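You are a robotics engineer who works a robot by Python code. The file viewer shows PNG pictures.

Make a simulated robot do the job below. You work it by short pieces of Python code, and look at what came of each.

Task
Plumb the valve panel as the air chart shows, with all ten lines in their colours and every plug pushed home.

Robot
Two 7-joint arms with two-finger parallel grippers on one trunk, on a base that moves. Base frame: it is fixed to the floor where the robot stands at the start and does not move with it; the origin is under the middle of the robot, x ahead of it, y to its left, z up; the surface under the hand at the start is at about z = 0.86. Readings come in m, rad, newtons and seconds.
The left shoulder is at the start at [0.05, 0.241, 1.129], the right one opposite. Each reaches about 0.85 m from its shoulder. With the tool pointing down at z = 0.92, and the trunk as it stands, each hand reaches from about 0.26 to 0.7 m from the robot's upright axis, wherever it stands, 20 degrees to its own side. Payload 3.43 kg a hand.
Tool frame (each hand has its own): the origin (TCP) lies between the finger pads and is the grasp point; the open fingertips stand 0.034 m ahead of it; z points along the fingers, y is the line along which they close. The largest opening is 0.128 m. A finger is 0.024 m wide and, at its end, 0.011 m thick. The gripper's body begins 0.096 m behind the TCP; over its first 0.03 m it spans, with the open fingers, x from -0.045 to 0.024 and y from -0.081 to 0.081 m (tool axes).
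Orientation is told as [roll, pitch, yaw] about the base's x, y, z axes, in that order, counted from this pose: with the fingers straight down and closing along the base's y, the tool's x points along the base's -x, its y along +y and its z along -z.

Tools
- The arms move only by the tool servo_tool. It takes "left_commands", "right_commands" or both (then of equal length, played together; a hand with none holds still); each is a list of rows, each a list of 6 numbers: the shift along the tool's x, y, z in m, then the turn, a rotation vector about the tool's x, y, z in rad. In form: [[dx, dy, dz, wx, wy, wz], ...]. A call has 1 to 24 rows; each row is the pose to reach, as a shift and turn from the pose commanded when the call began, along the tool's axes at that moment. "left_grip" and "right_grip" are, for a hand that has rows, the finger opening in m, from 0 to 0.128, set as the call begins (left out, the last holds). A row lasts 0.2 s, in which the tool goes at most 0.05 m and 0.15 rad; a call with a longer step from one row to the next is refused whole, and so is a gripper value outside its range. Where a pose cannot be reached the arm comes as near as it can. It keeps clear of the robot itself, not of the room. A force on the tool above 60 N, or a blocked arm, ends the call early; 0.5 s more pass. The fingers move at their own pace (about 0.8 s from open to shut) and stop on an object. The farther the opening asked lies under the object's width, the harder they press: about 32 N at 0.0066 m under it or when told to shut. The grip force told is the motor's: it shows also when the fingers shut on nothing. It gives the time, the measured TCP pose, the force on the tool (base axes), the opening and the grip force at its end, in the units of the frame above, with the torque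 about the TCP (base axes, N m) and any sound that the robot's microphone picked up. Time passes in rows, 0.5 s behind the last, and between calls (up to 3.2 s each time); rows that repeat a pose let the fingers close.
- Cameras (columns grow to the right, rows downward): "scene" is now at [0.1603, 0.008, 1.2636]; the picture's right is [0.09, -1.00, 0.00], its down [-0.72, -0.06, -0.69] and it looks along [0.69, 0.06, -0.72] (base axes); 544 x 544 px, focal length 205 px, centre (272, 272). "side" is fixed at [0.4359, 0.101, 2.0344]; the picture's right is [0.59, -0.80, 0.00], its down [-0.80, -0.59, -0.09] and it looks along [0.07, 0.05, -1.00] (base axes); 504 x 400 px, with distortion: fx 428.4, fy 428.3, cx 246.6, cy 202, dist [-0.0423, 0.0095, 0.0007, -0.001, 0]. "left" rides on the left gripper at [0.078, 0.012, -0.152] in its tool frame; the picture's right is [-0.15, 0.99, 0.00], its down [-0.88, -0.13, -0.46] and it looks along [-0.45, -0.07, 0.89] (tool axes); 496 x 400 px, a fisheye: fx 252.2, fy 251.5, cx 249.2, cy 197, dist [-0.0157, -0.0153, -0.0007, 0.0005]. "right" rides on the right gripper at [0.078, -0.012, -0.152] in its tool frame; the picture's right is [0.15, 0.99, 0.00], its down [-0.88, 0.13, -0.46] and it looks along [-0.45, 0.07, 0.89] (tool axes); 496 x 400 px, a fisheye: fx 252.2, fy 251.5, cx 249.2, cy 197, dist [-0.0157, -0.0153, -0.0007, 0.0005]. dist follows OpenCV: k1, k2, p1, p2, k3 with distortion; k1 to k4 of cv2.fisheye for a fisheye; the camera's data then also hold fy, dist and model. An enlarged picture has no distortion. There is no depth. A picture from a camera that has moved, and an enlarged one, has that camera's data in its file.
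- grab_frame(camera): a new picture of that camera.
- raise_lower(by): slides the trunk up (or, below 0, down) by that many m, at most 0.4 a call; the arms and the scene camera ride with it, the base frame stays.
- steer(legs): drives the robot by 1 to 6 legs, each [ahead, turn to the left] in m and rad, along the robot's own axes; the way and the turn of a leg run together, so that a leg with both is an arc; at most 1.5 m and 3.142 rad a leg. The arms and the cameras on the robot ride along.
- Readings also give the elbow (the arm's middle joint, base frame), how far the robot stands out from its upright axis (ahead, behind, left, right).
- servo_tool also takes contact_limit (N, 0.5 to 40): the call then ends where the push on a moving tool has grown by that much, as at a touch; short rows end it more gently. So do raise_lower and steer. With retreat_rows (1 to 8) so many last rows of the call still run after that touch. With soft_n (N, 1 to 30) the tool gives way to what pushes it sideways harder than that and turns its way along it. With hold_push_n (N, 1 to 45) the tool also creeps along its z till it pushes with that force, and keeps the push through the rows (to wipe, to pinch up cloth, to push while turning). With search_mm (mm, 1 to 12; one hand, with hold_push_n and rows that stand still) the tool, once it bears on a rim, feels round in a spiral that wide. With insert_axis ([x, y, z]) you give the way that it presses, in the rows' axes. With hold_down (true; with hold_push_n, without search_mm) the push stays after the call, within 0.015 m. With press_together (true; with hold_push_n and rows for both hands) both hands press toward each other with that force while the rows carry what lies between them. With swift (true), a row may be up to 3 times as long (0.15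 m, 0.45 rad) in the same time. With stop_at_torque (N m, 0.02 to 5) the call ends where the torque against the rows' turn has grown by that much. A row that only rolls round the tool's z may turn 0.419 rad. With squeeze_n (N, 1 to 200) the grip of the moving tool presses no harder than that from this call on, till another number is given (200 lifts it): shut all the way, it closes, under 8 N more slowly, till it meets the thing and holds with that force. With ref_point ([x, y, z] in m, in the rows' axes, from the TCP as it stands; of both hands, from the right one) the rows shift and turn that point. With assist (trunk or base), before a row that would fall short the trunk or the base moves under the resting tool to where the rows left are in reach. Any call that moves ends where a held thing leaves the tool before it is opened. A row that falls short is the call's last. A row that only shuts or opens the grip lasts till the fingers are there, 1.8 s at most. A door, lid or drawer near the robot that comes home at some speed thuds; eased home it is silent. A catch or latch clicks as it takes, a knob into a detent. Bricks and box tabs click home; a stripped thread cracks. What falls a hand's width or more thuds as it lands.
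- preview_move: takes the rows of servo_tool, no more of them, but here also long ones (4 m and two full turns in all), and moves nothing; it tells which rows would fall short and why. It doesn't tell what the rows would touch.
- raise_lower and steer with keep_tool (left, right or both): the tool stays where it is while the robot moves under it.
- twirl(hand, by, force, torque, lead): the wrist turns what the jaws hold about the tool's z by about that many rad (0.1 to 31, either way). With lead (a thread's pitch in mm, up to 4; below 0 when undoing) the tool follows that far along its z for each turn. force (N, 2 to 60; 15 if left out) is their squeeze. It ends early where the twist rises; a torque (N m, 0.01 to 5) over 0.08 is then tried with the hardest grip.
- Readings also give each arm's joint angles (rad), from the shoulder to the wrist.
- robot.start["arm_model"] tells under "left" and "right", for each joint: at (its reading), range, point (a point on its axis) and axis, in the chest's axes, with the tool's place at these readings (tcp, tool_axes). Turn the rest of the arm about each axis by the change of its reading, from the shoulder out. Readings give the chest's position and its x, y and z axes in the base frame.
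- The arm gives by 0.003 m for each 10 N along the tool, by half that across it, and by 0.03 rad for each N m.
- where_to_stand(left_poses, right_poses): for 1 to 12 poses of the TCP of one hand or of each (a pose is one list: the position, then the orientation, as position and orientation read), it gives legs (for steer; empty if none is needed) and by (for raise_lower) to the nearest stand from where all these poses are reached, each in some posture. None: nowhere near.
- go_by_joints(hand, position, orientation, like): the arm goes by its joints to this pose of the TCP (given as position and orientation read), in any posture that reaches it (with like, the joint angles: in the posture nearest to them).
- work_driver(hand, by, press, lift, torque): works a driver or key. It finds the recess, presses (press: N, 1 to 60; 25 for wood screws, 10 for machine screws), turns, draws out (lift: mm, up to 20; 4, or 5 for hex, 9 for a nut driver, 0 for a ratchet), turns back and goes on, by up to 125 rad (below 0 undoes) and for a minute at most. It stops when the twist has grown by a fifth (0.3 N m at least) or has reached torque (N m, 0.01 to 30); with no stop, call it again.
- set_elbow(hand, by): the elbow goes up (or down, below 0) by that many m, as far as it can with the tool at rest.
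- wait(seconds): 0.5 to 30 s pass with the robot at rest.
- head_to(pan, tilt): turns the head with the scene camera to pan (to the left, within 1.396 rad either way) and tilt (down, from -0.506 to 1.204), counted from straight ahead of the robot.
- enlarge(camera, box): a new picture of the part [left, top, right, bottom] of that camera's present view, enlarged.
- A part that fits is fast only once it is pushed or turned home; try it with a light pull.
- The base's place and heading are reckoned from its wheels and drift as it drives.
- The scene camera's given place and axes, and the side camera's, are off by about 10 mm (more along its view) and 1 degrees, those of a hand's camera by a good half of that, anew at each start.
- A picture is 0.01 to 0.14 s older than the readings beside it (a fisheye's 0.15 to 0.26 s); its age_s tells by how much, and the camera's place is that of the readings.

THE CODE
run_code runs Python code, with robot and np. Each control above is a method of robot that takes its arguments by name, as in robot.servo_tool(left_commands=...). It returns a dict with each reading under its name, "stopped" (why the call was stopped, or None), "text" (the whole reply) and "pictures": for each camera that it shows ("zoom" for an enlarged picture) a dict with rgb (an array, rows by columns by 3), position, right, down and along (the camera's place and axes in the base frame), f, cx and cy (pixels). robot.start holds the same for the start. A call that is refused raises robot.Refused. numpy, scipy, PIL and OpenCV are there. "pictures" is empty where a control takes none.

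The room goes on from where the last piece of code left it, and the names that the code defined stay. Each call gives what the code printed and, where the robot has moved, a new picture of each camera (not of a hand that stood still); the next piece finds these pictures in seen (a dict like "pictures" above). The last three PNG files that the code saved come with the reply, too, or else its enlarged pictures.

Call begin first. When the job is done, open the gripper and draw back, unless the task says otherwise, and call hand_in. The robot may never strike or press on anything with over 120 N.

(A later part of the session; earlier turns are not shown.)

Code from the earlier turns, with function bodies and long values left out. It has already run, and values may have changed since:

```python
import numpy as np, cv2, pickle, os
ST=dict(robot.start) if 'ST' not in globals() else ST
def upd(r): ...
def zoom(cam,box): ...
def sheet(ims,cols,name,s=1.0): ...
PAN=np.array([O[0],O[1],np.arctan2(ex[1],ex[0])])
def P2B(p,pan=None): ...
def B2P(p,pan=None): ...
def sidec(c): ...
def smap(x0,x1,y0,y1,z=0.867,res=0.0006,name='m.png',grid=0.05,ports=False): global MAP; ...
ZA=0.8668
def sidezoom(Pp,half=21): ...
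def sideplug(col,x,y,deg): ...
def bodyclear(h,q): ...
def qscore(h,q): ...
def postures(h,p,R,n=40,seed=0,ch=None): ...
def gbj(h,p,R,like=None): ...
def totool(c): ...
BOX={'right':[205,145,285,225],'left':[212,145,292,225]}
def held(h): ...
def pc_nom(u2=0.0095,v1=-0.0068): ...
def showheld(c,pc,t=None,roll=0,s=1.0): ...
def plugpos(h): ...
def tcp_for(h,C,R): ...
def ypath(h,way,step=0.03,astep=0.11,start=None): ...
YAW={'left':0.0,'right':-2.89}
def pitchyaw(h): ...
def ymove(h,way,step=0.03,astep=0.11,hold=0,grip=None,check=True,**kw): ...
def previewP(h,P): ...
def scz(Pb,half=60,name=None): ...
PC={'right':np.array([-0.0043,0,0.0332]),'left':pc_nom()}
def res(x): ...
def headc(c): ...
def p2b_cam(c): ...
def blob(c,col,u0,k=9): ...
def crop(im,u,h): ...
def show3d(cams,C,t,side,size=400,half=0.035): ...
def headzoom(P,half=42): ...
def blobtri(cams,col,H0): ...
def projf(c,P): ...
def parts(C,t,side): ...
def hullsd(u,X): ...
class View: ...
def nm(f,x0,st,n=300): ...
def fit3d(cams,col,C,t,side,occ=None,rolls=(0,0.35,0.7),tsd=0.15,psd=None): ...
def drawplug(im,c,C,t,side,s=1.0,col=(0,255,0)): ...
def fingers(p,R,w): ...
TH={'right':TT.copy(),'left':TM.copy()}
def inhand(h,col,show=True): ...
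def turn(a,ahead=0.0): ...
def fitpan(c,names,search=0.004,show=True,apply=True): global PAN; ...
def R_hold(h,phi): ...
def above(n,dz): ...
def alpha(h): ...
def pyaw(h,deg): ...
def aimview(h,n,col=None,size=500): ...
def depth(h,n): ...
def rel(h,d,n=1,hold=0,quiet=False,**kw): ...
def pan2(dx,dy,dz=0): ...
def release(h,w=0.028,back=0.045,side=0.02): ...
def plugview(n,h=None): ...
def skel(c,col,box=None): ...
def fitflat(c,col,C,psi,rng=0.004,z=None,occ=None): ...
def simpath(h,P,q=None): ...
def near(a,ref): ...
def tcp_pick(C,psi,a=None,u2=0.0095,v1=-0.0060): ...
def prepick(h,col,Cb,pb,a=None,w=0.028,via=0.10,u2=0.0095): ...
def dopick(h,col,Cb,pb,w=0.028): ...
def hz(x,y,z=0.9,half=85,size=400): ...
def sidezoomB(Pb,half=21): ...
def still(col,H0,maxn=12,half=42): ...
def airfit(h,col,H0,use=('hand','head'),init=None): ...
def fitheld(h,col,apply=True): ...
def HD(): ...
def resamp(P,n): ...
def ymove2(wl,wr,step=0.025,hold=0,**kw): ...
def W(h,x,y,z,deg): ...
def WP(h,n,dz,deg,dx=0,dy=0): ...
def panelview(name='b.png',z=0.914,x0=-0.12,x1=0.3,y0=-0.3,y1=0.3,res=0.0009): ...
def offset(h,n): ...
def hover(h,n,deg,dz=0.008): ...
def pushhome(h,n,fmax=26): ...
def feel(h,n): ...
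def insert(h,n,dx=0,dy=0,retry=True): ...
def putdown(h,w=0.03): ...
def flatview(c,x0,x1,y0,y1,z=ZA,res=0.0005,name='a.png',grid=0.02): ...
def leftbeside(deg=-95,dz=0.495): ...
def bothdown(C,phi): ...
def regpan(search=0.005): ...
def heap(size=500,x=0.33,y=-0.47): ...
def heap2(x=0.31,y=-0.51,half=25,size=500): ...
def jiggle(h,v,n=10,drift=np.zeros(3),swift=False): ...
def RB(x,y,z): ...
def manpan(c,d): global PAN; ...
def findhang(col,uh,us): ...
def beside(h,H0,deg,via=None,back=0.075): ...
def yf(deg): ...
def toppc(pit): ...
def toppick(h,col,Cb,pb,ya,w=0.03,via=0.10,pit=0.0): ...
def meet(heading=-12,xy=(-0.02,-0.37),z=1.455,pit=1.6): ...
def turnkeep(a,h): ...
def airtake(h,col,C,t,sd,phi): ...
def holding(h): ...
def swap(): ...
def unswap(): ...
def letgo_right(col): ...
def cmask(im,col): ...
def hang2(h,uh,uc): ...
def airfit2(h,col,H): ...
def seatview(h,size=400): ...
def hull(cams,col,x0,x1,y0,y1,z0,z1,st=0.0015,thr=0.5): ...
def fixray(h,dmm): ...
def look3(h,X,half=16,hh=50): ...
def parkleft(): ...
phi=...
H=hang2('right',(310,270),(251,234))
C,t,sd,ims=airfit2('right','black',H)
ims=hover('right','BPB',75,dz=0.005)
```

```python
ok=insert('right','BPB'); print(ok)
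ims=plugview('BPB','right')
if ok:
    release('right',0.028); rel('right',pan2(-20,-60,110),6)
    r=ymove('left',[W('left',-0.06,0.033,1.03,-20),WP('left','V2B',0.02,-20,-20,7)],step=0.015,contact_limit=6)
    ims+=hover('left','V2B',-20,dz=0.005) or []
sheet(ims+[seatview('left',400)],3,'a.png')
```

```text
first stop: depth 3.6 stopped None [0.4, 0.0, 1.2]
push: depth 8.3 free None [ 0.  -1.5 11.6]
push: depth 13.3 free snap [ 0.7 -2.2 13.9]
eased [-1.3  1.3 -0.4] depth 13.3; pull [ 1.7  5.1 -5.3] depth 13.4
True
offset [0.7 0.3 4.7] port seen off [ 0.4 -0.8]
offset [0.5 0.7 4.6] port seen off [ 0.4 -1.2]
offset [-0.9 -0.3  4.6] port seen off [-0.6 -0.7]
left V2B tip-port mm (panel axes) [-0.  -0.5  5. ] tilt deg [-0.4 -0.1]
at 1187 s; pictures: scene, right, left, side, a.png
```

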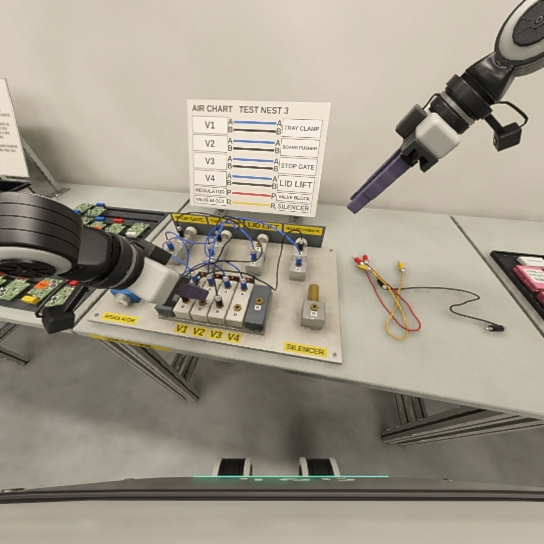

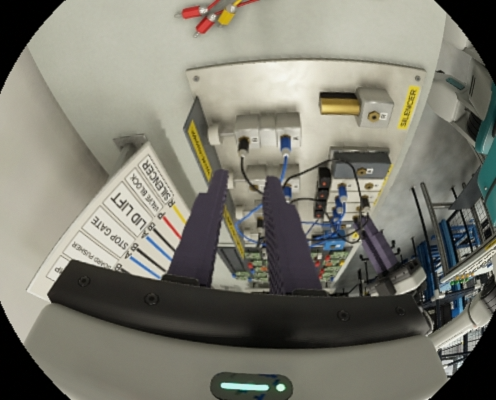

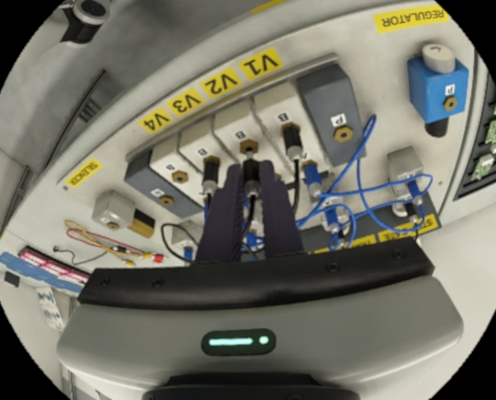

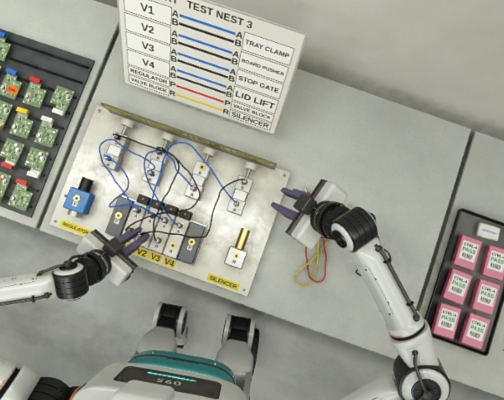

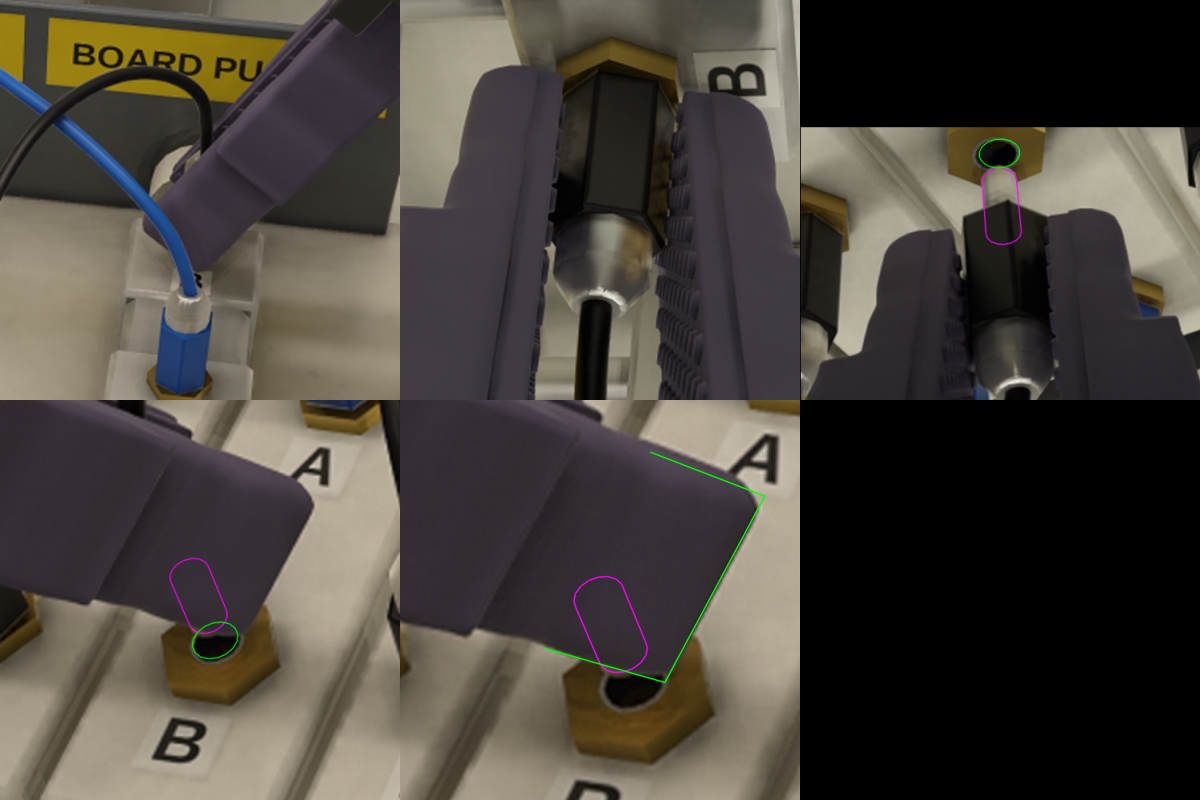

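```python
ok=insert('left','V2B'); print(ok)
ims=plugview('V2B','left')
if ok:
    release('left',0.025); rel('left',pan2(0,30,120),6)
    panelview('b.png'); smap(-0.12,0.32,-0.76,-0.28,name='m.png',res=0.0005)
sheet(ims,2,'a.png')
```

```text
first stop: depth 4.5 stopped None [-0.8, 0.8, -1.0]
push: depth 12.3 free snap [-3.3  0.2  9.1]
eased [-2.7 -1.3 -0.5] depth 12.4; pull [ -1.3  -0.5 -11.5] depth 11.3
True
at 1201 s; pictures: scene, left, side, b.png, m.png, a.png
```

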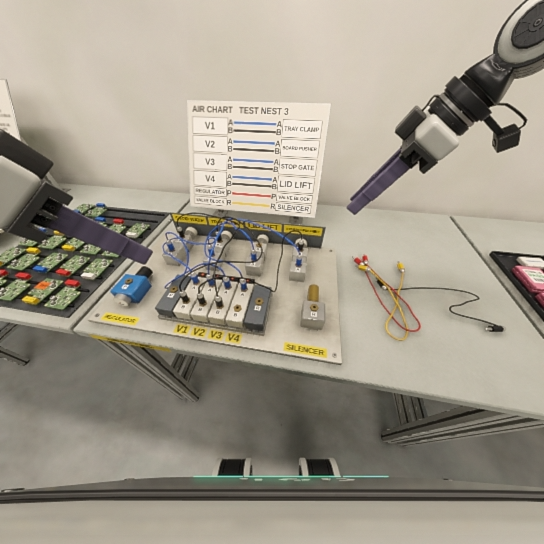

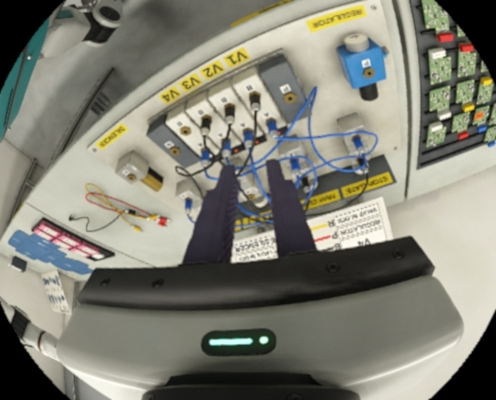

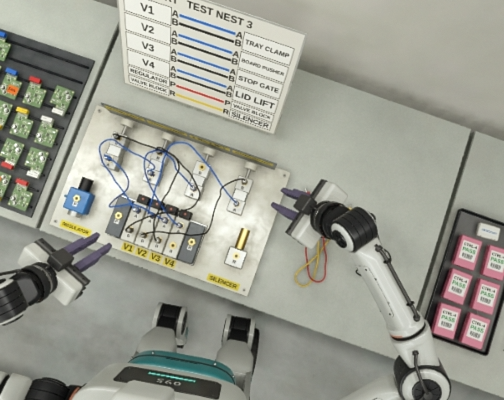

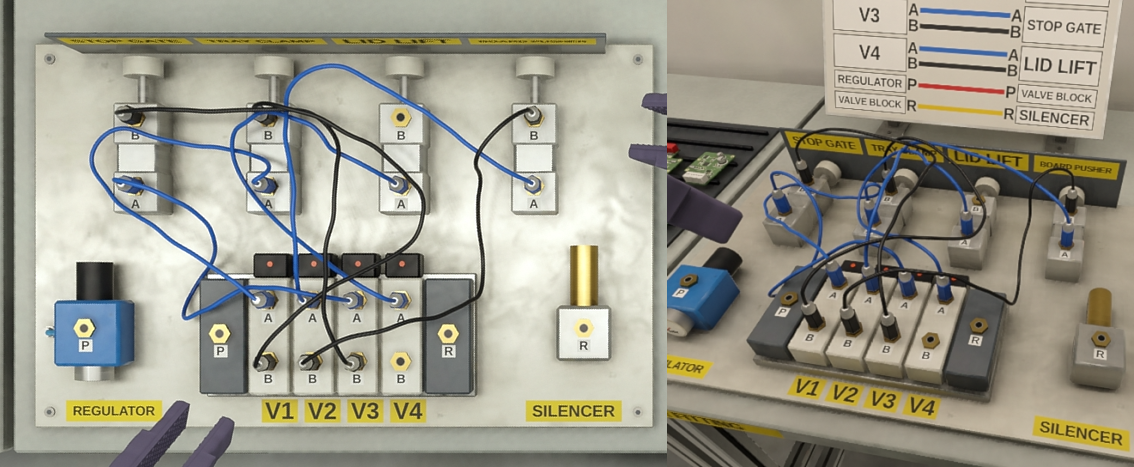

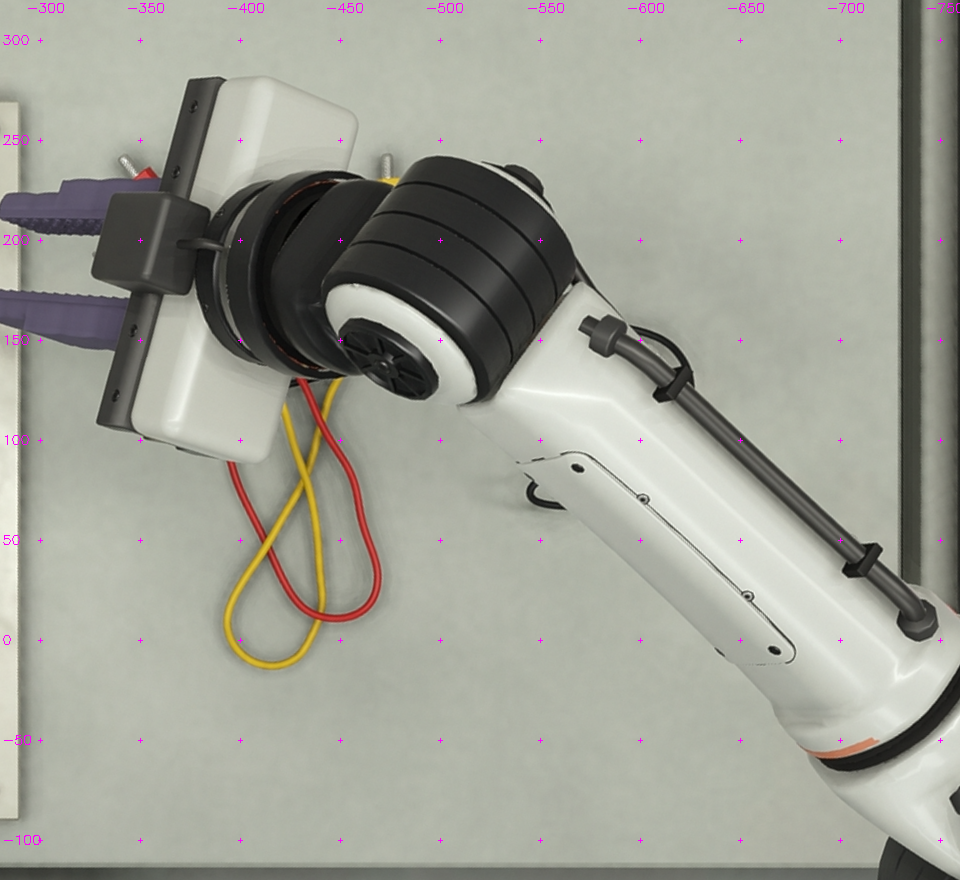

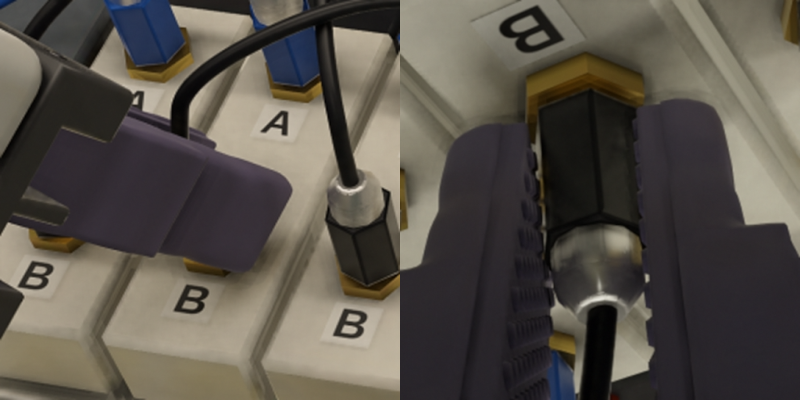

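```python
def toheap():
    parkleft(); ymove('right',[(RB(0.40,-0.26,1.15),-0.4,near(HD()+1.2,YAW['right']))])
    turn(np.radians(-12)+PAN[2]-HD()); upd(robot.head_to(pan=0.1,tilt=0.81)); regpan(0.008)
toheap()
smap(-0.06,0.30,-0.72,-0.30,name='m.png',res=0.0005); sheet([hz(0.17,-0.41,0.87,28,600),hz(0.07,-0.6,0.87,28,600)],2,'a.png')
```

```text
base [-0.0008, 0.0005, 0.063] in panel [-0.4091 -0.2132  0.    ] -12.2 None
panel shift [-1.   0.8  2.4] resid mm [0.1 0.  0.  0.3]
at 1207 s; pictures: scene, right, left, side, m.png, a.png
```

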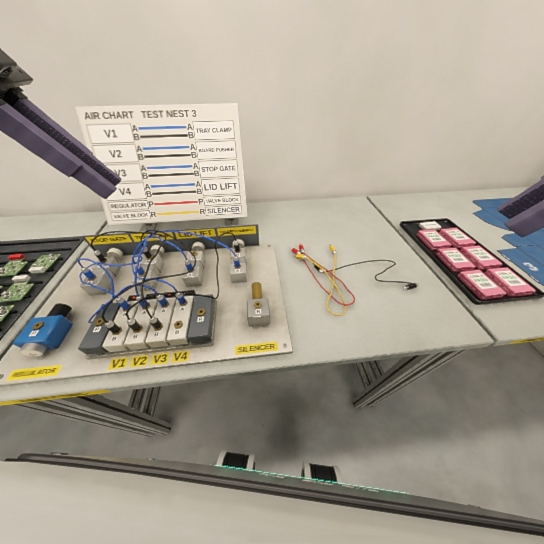

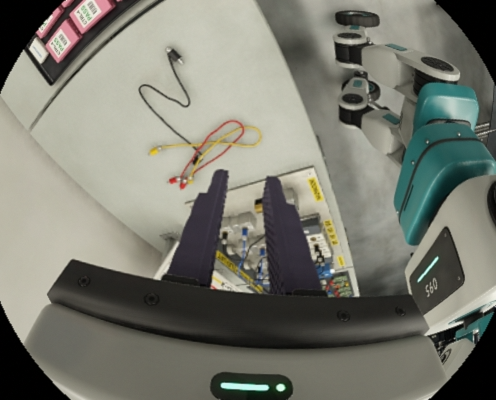

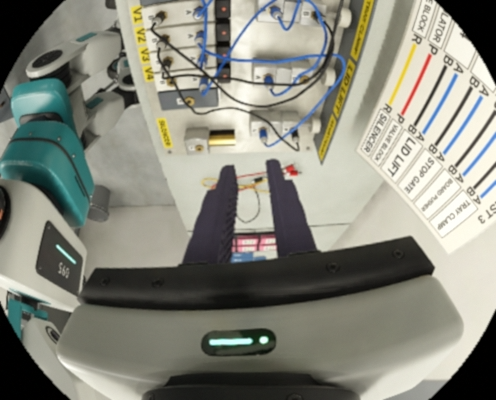

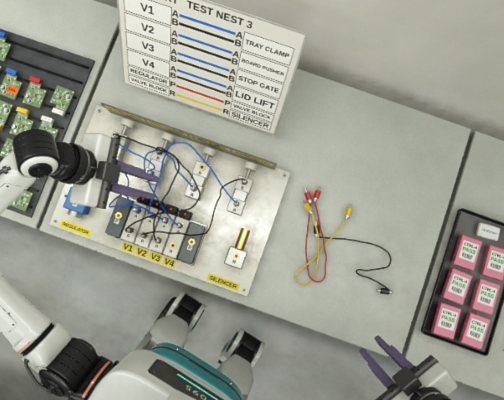

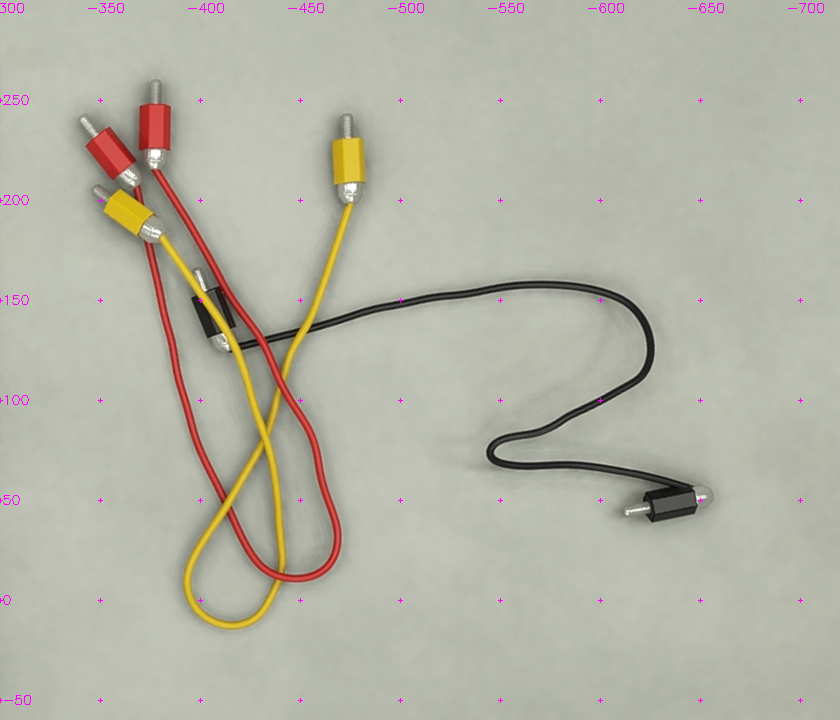

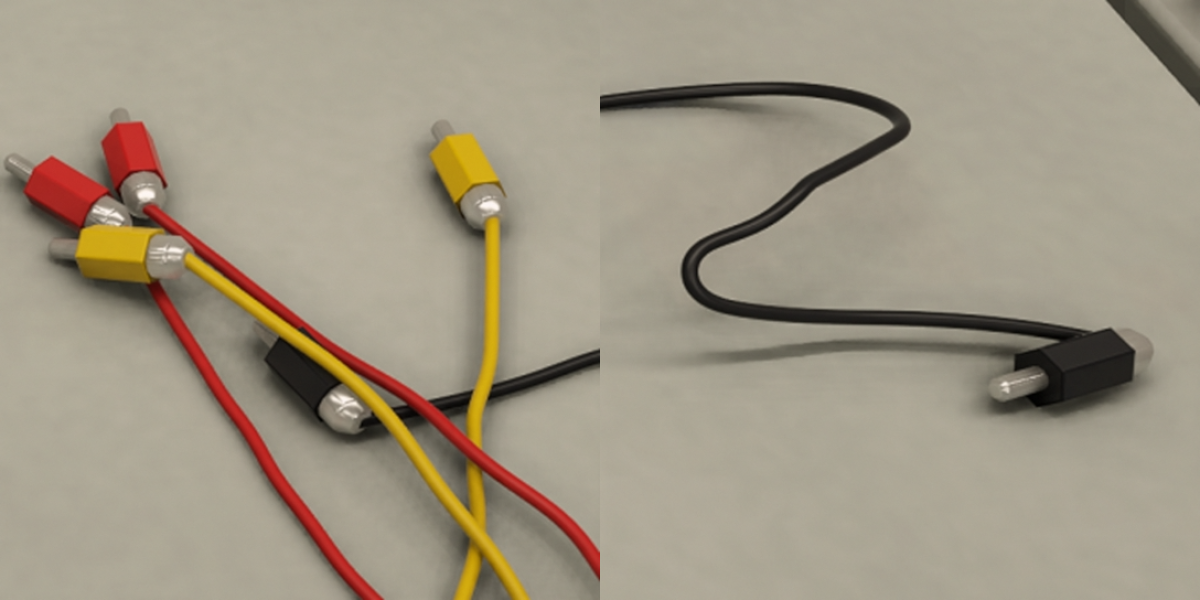

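```python
PC['right']=toppc(0); print(YAW['right'])
for dg in (-260,-230,-200,-180,-90,0,60,100):
    P=ypath('right',[(P2B([0.05,-0.6,1.0]),0,yf(dg)),(P2B([0.05,-0.62,0.867]),0,yf(dg))],0.03,0.11)
    print(dg,round(yf(dg),2),(previewP('right',P) or 'ok')[:200])
print(ST['right_joint_angles'] if 'right_joint_angles' in ST else [k for k in ST])
```

```text
-5.016925753359866
-260 -7.4 ok
-230 -6.88 ok
-200 -6.35 ok
-180 -6.01 ok
-90 -4.43 ok
0 -2.86 ok
60 -1.82 right hand would fall short: row 17, 18, 19, 20, 21 (row 17: joint 6, 7 at its end (1 is at the shoulder); short by 0.009 m and 0.14 rad; another posture of the arm reaches the last pose; with assist 
100 -1.12 right hand would fall short: row 15, 16, 17, 18 (row 15: joint 6, 7 at its end (1 is at the shoulder); short by 0.013 m and 0.244 rad; another posture of the arm reaches the last pose; with assist the
['stopped', 'text', 'time_s', 'left_position', 'left_orientation', 'left_wrist_force', 'left_ft_torque', 'left_gripper_width', 'left_grip_force', 'left_joint angles', 'left_elbow', 'right_position', 'right_orientation', 'right_wrist_force', 'right_ft_torque', 'right_gripper_width', 'right_grip_force', 'right_joint angles', 'right_elbow', 'trunk travel left (down, up)', 'robot x, y, heading', 'stands out', 'chest position', 'chest axes', 'head pan, tilt', 'pictures', 'arm_model', "right joints allow a turn about the tool's z of", "left joints allow a turn about the tool's z of", 'left_mean force', 'right_mean force', 'left hand out of reach, approached as far as the arm can', 'stopped in row 12 (right hand)', 'stopped in row 21 (right hand)', 'heard', 'stopped in row 14 (left hand)', 'stopped in row 11 (left hand)', 'stopped in row 9 (right hand)', 'stopped in row 17 (right hand)', 'stopped in row 17 (left hand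)', 'stopped in row 10 (right hand)', 'stopped in row 16 (right hand)', 'stopped in row 16 (left hand)', 'stopped in row 11 (right hand)', 'stopped in row 12 (left hand)', 'stopped in row 3 (left hand)', 'stopped in row 4 (left hand)', 'stopped in row 15 (left hand)', 'stopped in row 5 (right hand)', 'stopped in row 6 (right hand)', 'stopped in row 13 (left hand)']
at 1207 s; pictures: scene, side
```

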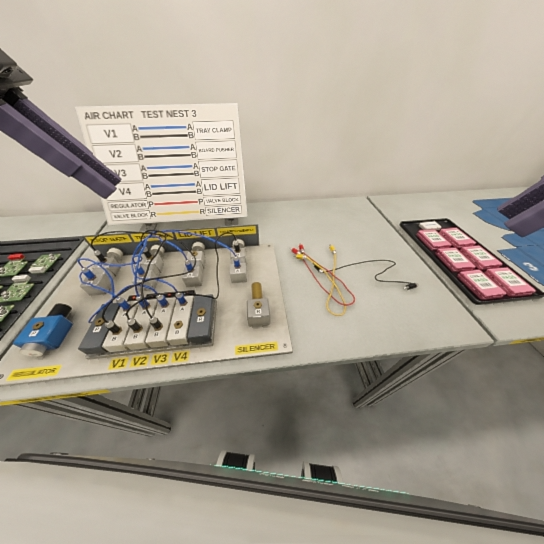

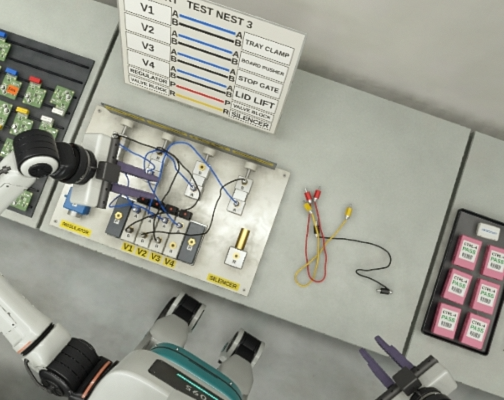

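```python
r=ymove('right',[(P2B([0.046,-0.59,1.0]),0,yf(-90)),(P2B([0.046,-0.59,0.885]),0,yf(-90))],grip=0.002,hold=1)
r=rel('right',[0,0,-0.022],11,quiet=True,contact_limit=2.5); print(r['stopped'],plugpos('right')[2]-ZA)
rel('right',[0,0,0.001],1)
r=rel('right',pan2(55,-8),10,1,contact_limit=4); print(r['stopped'])
rel('right',pan2(-8,0),2); rel('right',[0,0,0.10],5)
ymove('right',[(P2B([-0.03,-0.56,1.08]),0,yf(-150))])
smap(-0.06,0.30,-0.72,-0.30,name='m.png',res=0.0005); sheet([hz(0.07,-0.6,0.87,28,600)],1,'a.png')
```

```text
stopped in row 11 (right hand): the force on the tool changed by as much as was asked; the commanded pose now lies on the row's line, as far along as the tool got 0.00020024479926561423
None
at 1221 s; pictures: scene, right, side, m.png, a.png
```

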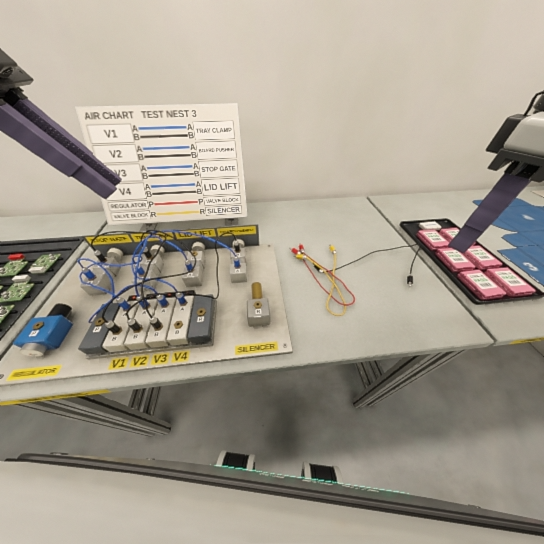

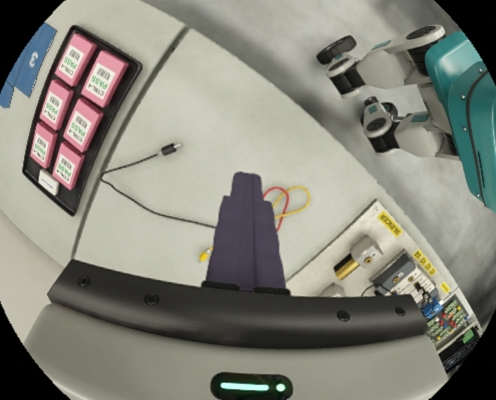

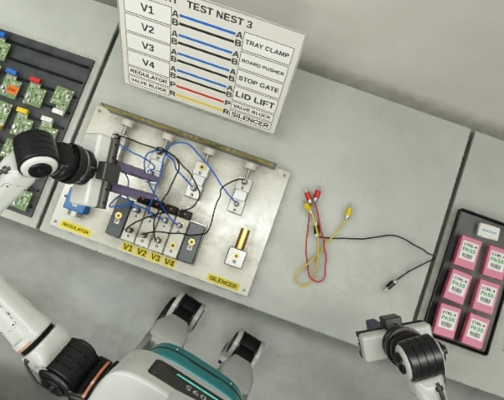

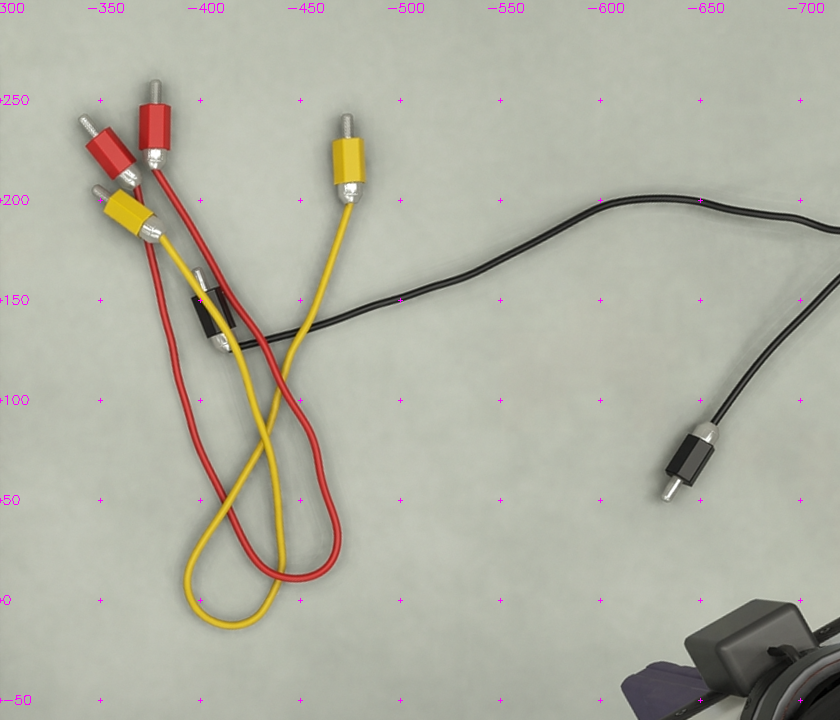

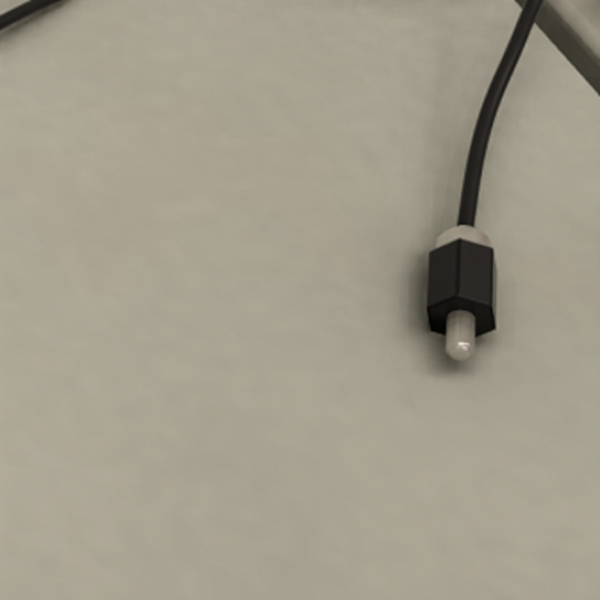

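```python
Cp,psi,im=sideplug('black',0.070,-0.645,150)
Cb=P2B(Cp); pb=psi+PAN[2]; ya=near(pb+np.pi,-6.2); print(ya)
ims=toppick('right','black',Cb,pb,ya,w=0.028)
if holding('right'): rel('right',[0,0,0.02],4,1)
sheet((ims or [])+[cv2.resize(zoom('right',BOX['right'])['rgb'],(400,400)),hz(0.07,-0.645,0.87,25,400)],3,'a.png')
```

```text
plug [ 0.0702 -0.6444  0.8668] 148.2 score 0.59
-6.560219838500473
hand fit [1.2 0.1 0. ] -0.7 score 1.08
touch True 0.4 mm
width 0.0144
at 1231 s; pictures: scene, right, side, a.png
```

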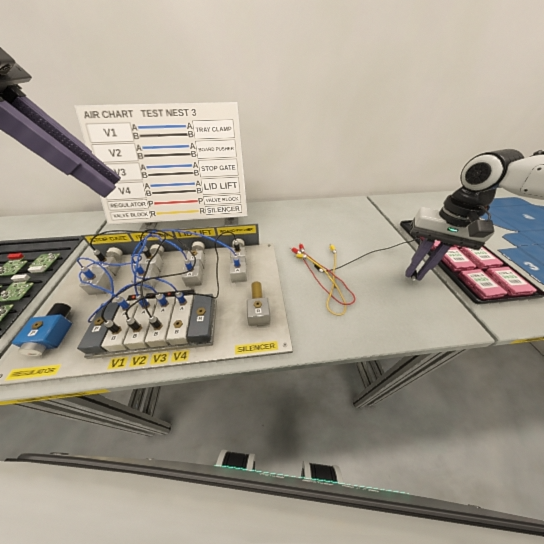

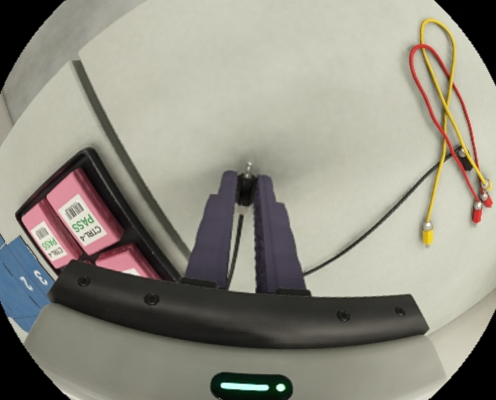

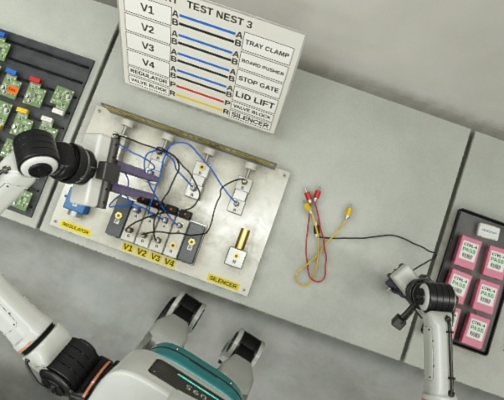

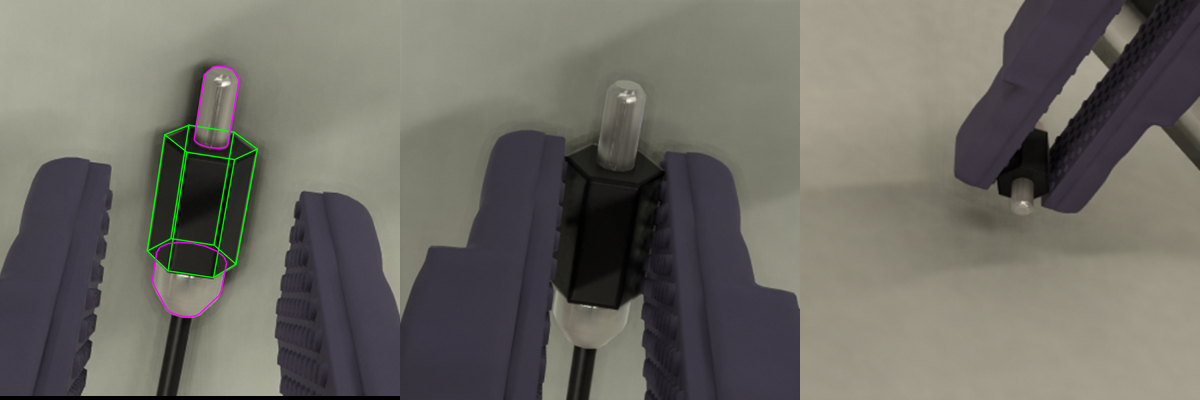

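```python
ims=[]
for (x,y,z,pit,dg) in [(0.07,-0.65,1.0,0.0,-160),(0.07,-0.69,1.12,0.45,-115),(0.05,-0.72,1.22,0.95,-65),(0.04,-0.72,1.32,1.3,-35)]:
    r=ymove('right',[(P2B([x,y,z]),pit,yf(dg))],step=0.012,contact_limit=6,hold=2)
    ims.append(hz(0.13,-0.50,0.92,60,450))
    if r is None or r['stopped']: break
print(holding('right')); sheet(ims,4,'a.png')
```

```text
True
at 1250 s; pictures: scene, right, side, a.png
```

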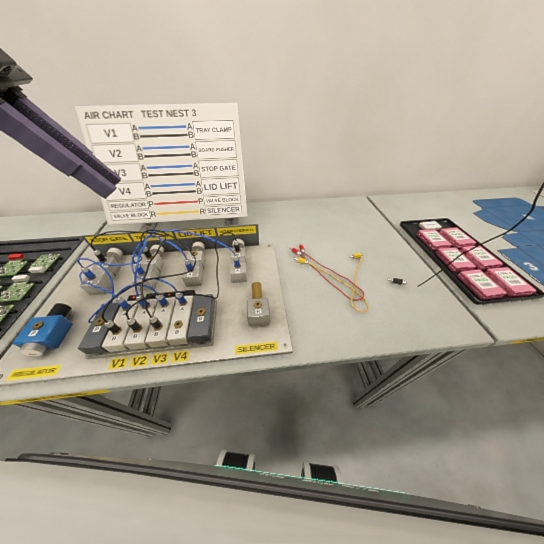

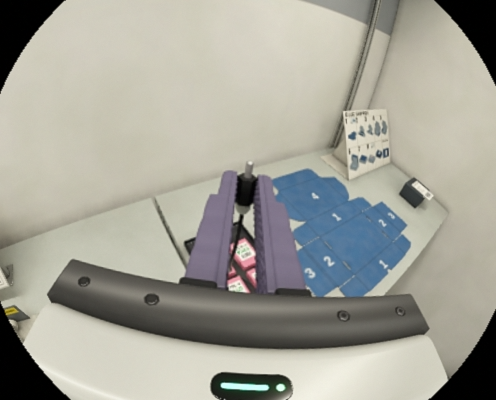

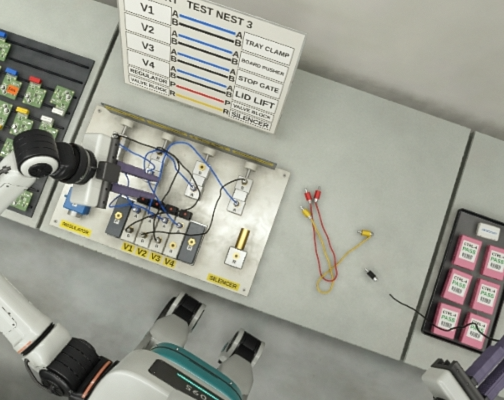

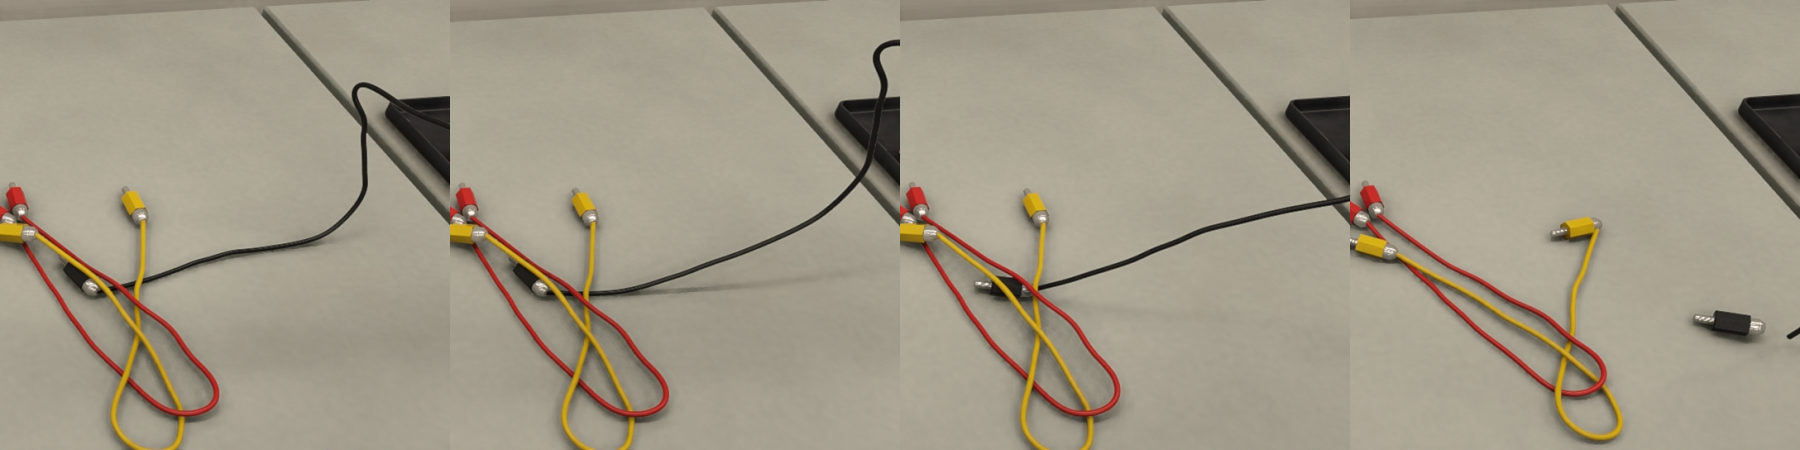

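```python
r=ymove('right',[(P2B([0.06,-0.62,1.345]),1.4,yf(-20))],step=0.02,hold=2); upd(robot.wait(seconds=1.5))
sheet([hz(0.07,-0.62,0.92,70,600)],1,'a.png')
```

```text
at 1254 s; pictures: scene, right, side, a.png
```

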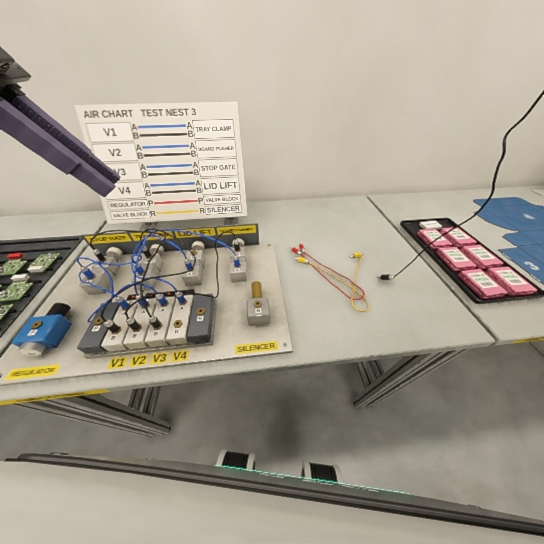

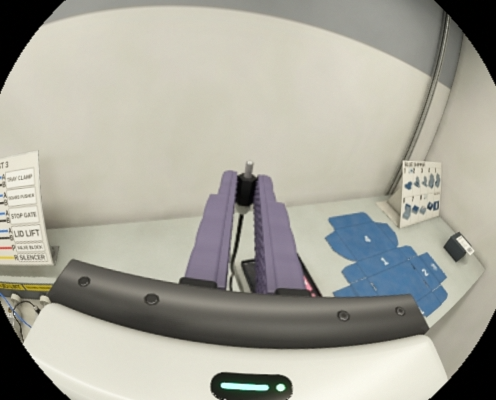

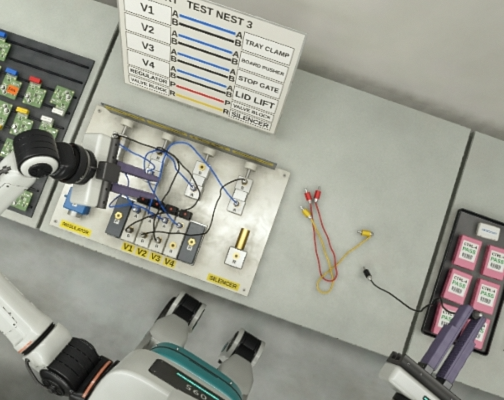

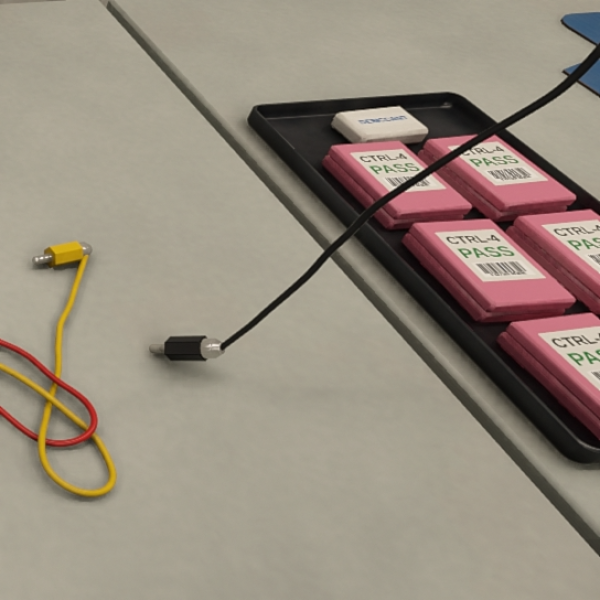

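```python
ymove('right',[(P2B([0.08,-0.58,1.40]),1.5,yf(-10)),(P2B([0.08,-0.56,1.45]),1.55,yf(0))],step=0.012,contact_limit=6)
ymove('right',[(P2B([0.06,-0.43,1.455]),1.6,yf(5))],step=0.008)
H0=meet()
phi=beside('left',H0,-75,[P2B([0,-0.05,1.14]),H0+pan2(0,100,110)],back=0.085); print(phi)
still('black',H0)
C,t,sd,ims=airfit('left','black',H0); sheet(ims,2,'a.png')
```

```text
panel shift [-0.1 -0.   0.1] resid mm [0.1 0.  0.  0.3]
-1.2479969389957473
still after 3 [0. 0.]
hang [ 0.4161 -0.0425  0.9689] [-0.0197 -0.369   0.9689] tilt [ 0.3 -0. ] score 0.81 blob err [array([-4.1, -3.6]), array([ 1.1, -4. ])]
at 1281 s; pictures: scene, right, left, side, a.png
```

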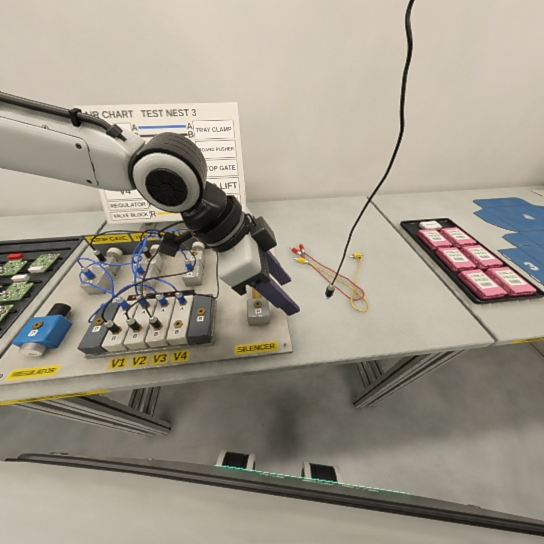

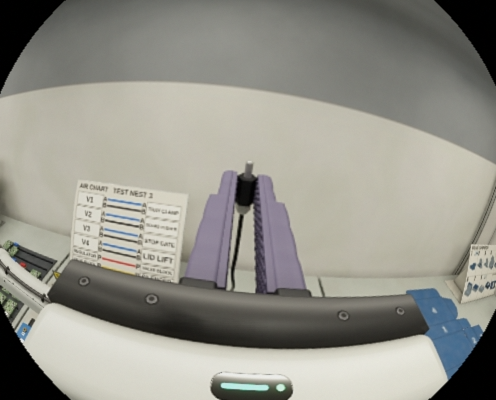

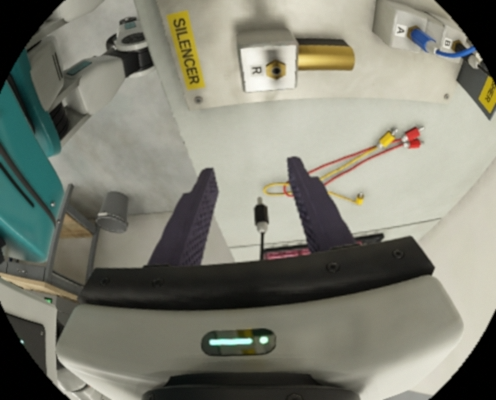

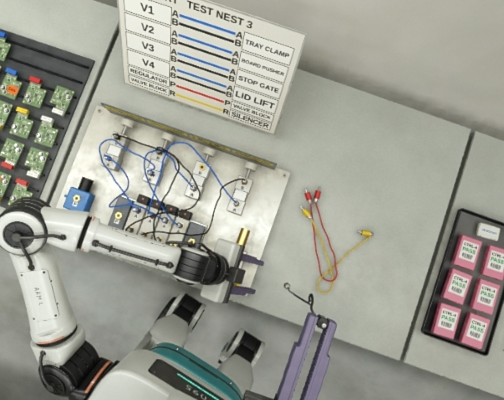

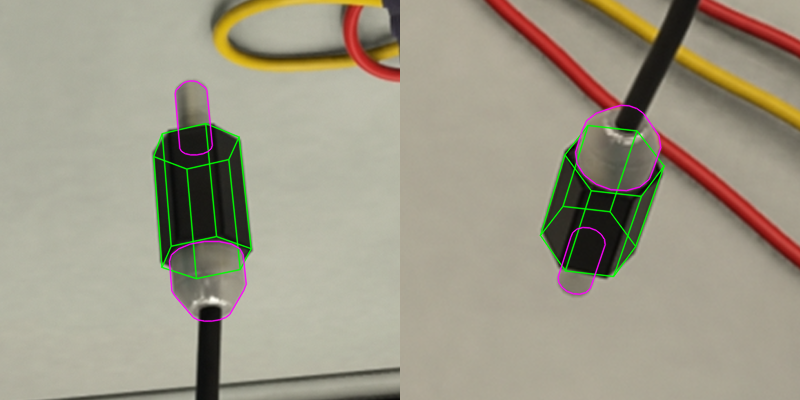

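```python
ims=airtake('left','black',C,t,sd,phi); print(holding('left'),ST['left_gripper_width'],PC['left'],TH['left']); sheet(ims+[seatview('left')],3,'b.png')
if holding('left'):
    r=swap(); print(r and r['stopped'])
    if r and not r['stopped'] and holding('left'):
        C,t,sd,ims,phi=letgo_right('black'); sheet(ims,2,'a.png')
```

```text
between fingers: off [-0.4  0.   1.3] moved [ 0.6 -0.5  0.8] score 0.83
width 0.0145
held: along -0.8 mm, across -0.0 mm, score 0.85
True 0.0145 [0.0017 0.     0.0292] [0.5004 0.     0.8658]
None
still after 3 [0. 0.]
hang [ 0.4807 -0.0018  0.9429] [ 0.0535 -0.3477  0.9429] tilt [-6.8  0.3] score 0.37 blob err [array([-33.4,  30.6]), array([ 8.1, 31.9])]
at 1307 s; pictures: scene, right, left, side, b.png, a.png
```

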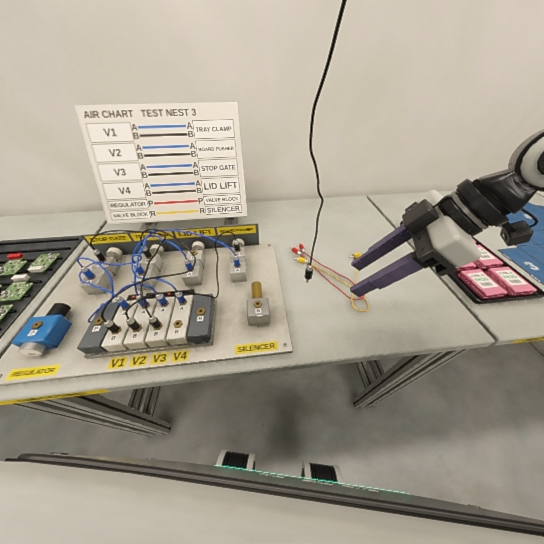

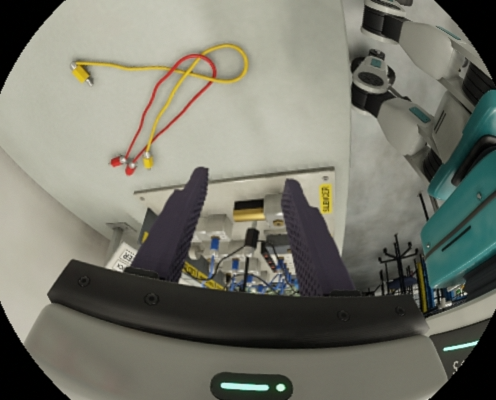

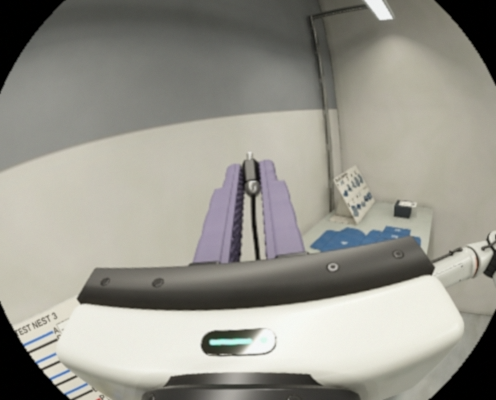

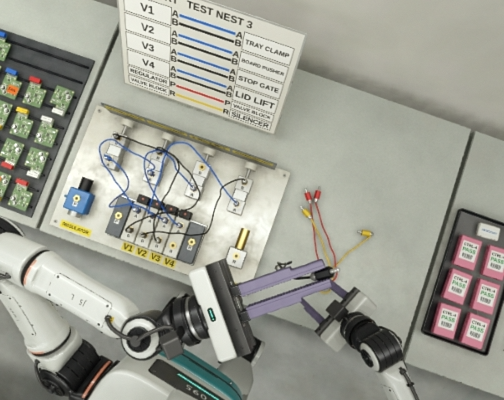

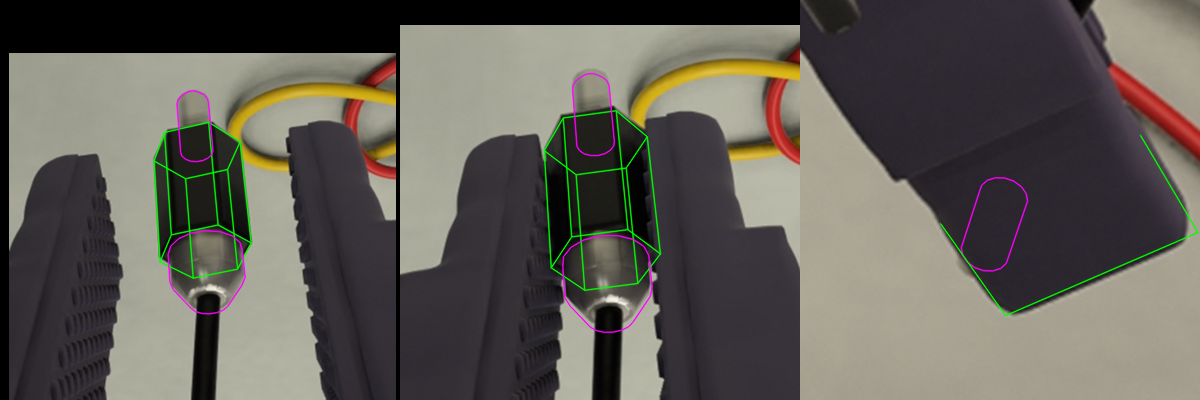

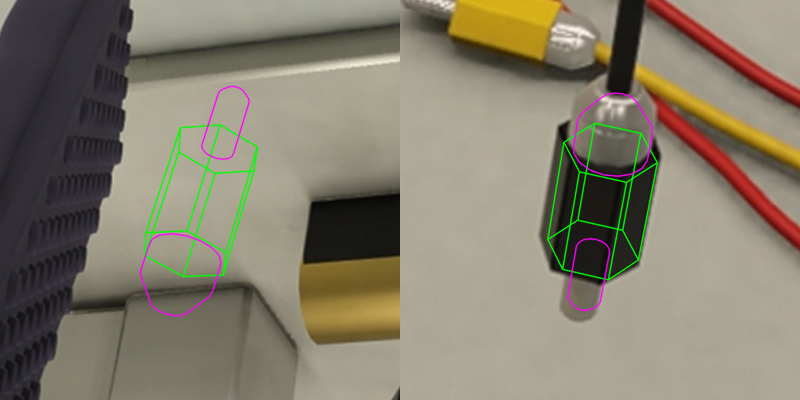

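```python
H=hang2('right',(309,273),(252,237)); print(B2P(H)); still('black',H,half=12)
C,t,sd,ims=airfit2('right','black',H); sheet(ims,2,'a.png')
```

```text
[ 0.0148 -0.3333  0.9861]
still after 3 [0. 0.]
hang [ 0.0146 -0.3322  0.988 ] tilt [-5.1 -0.1] score 0.80 [-0.5  1.   1.9]
at 1309 s; pictures: scene, side, a.png
```

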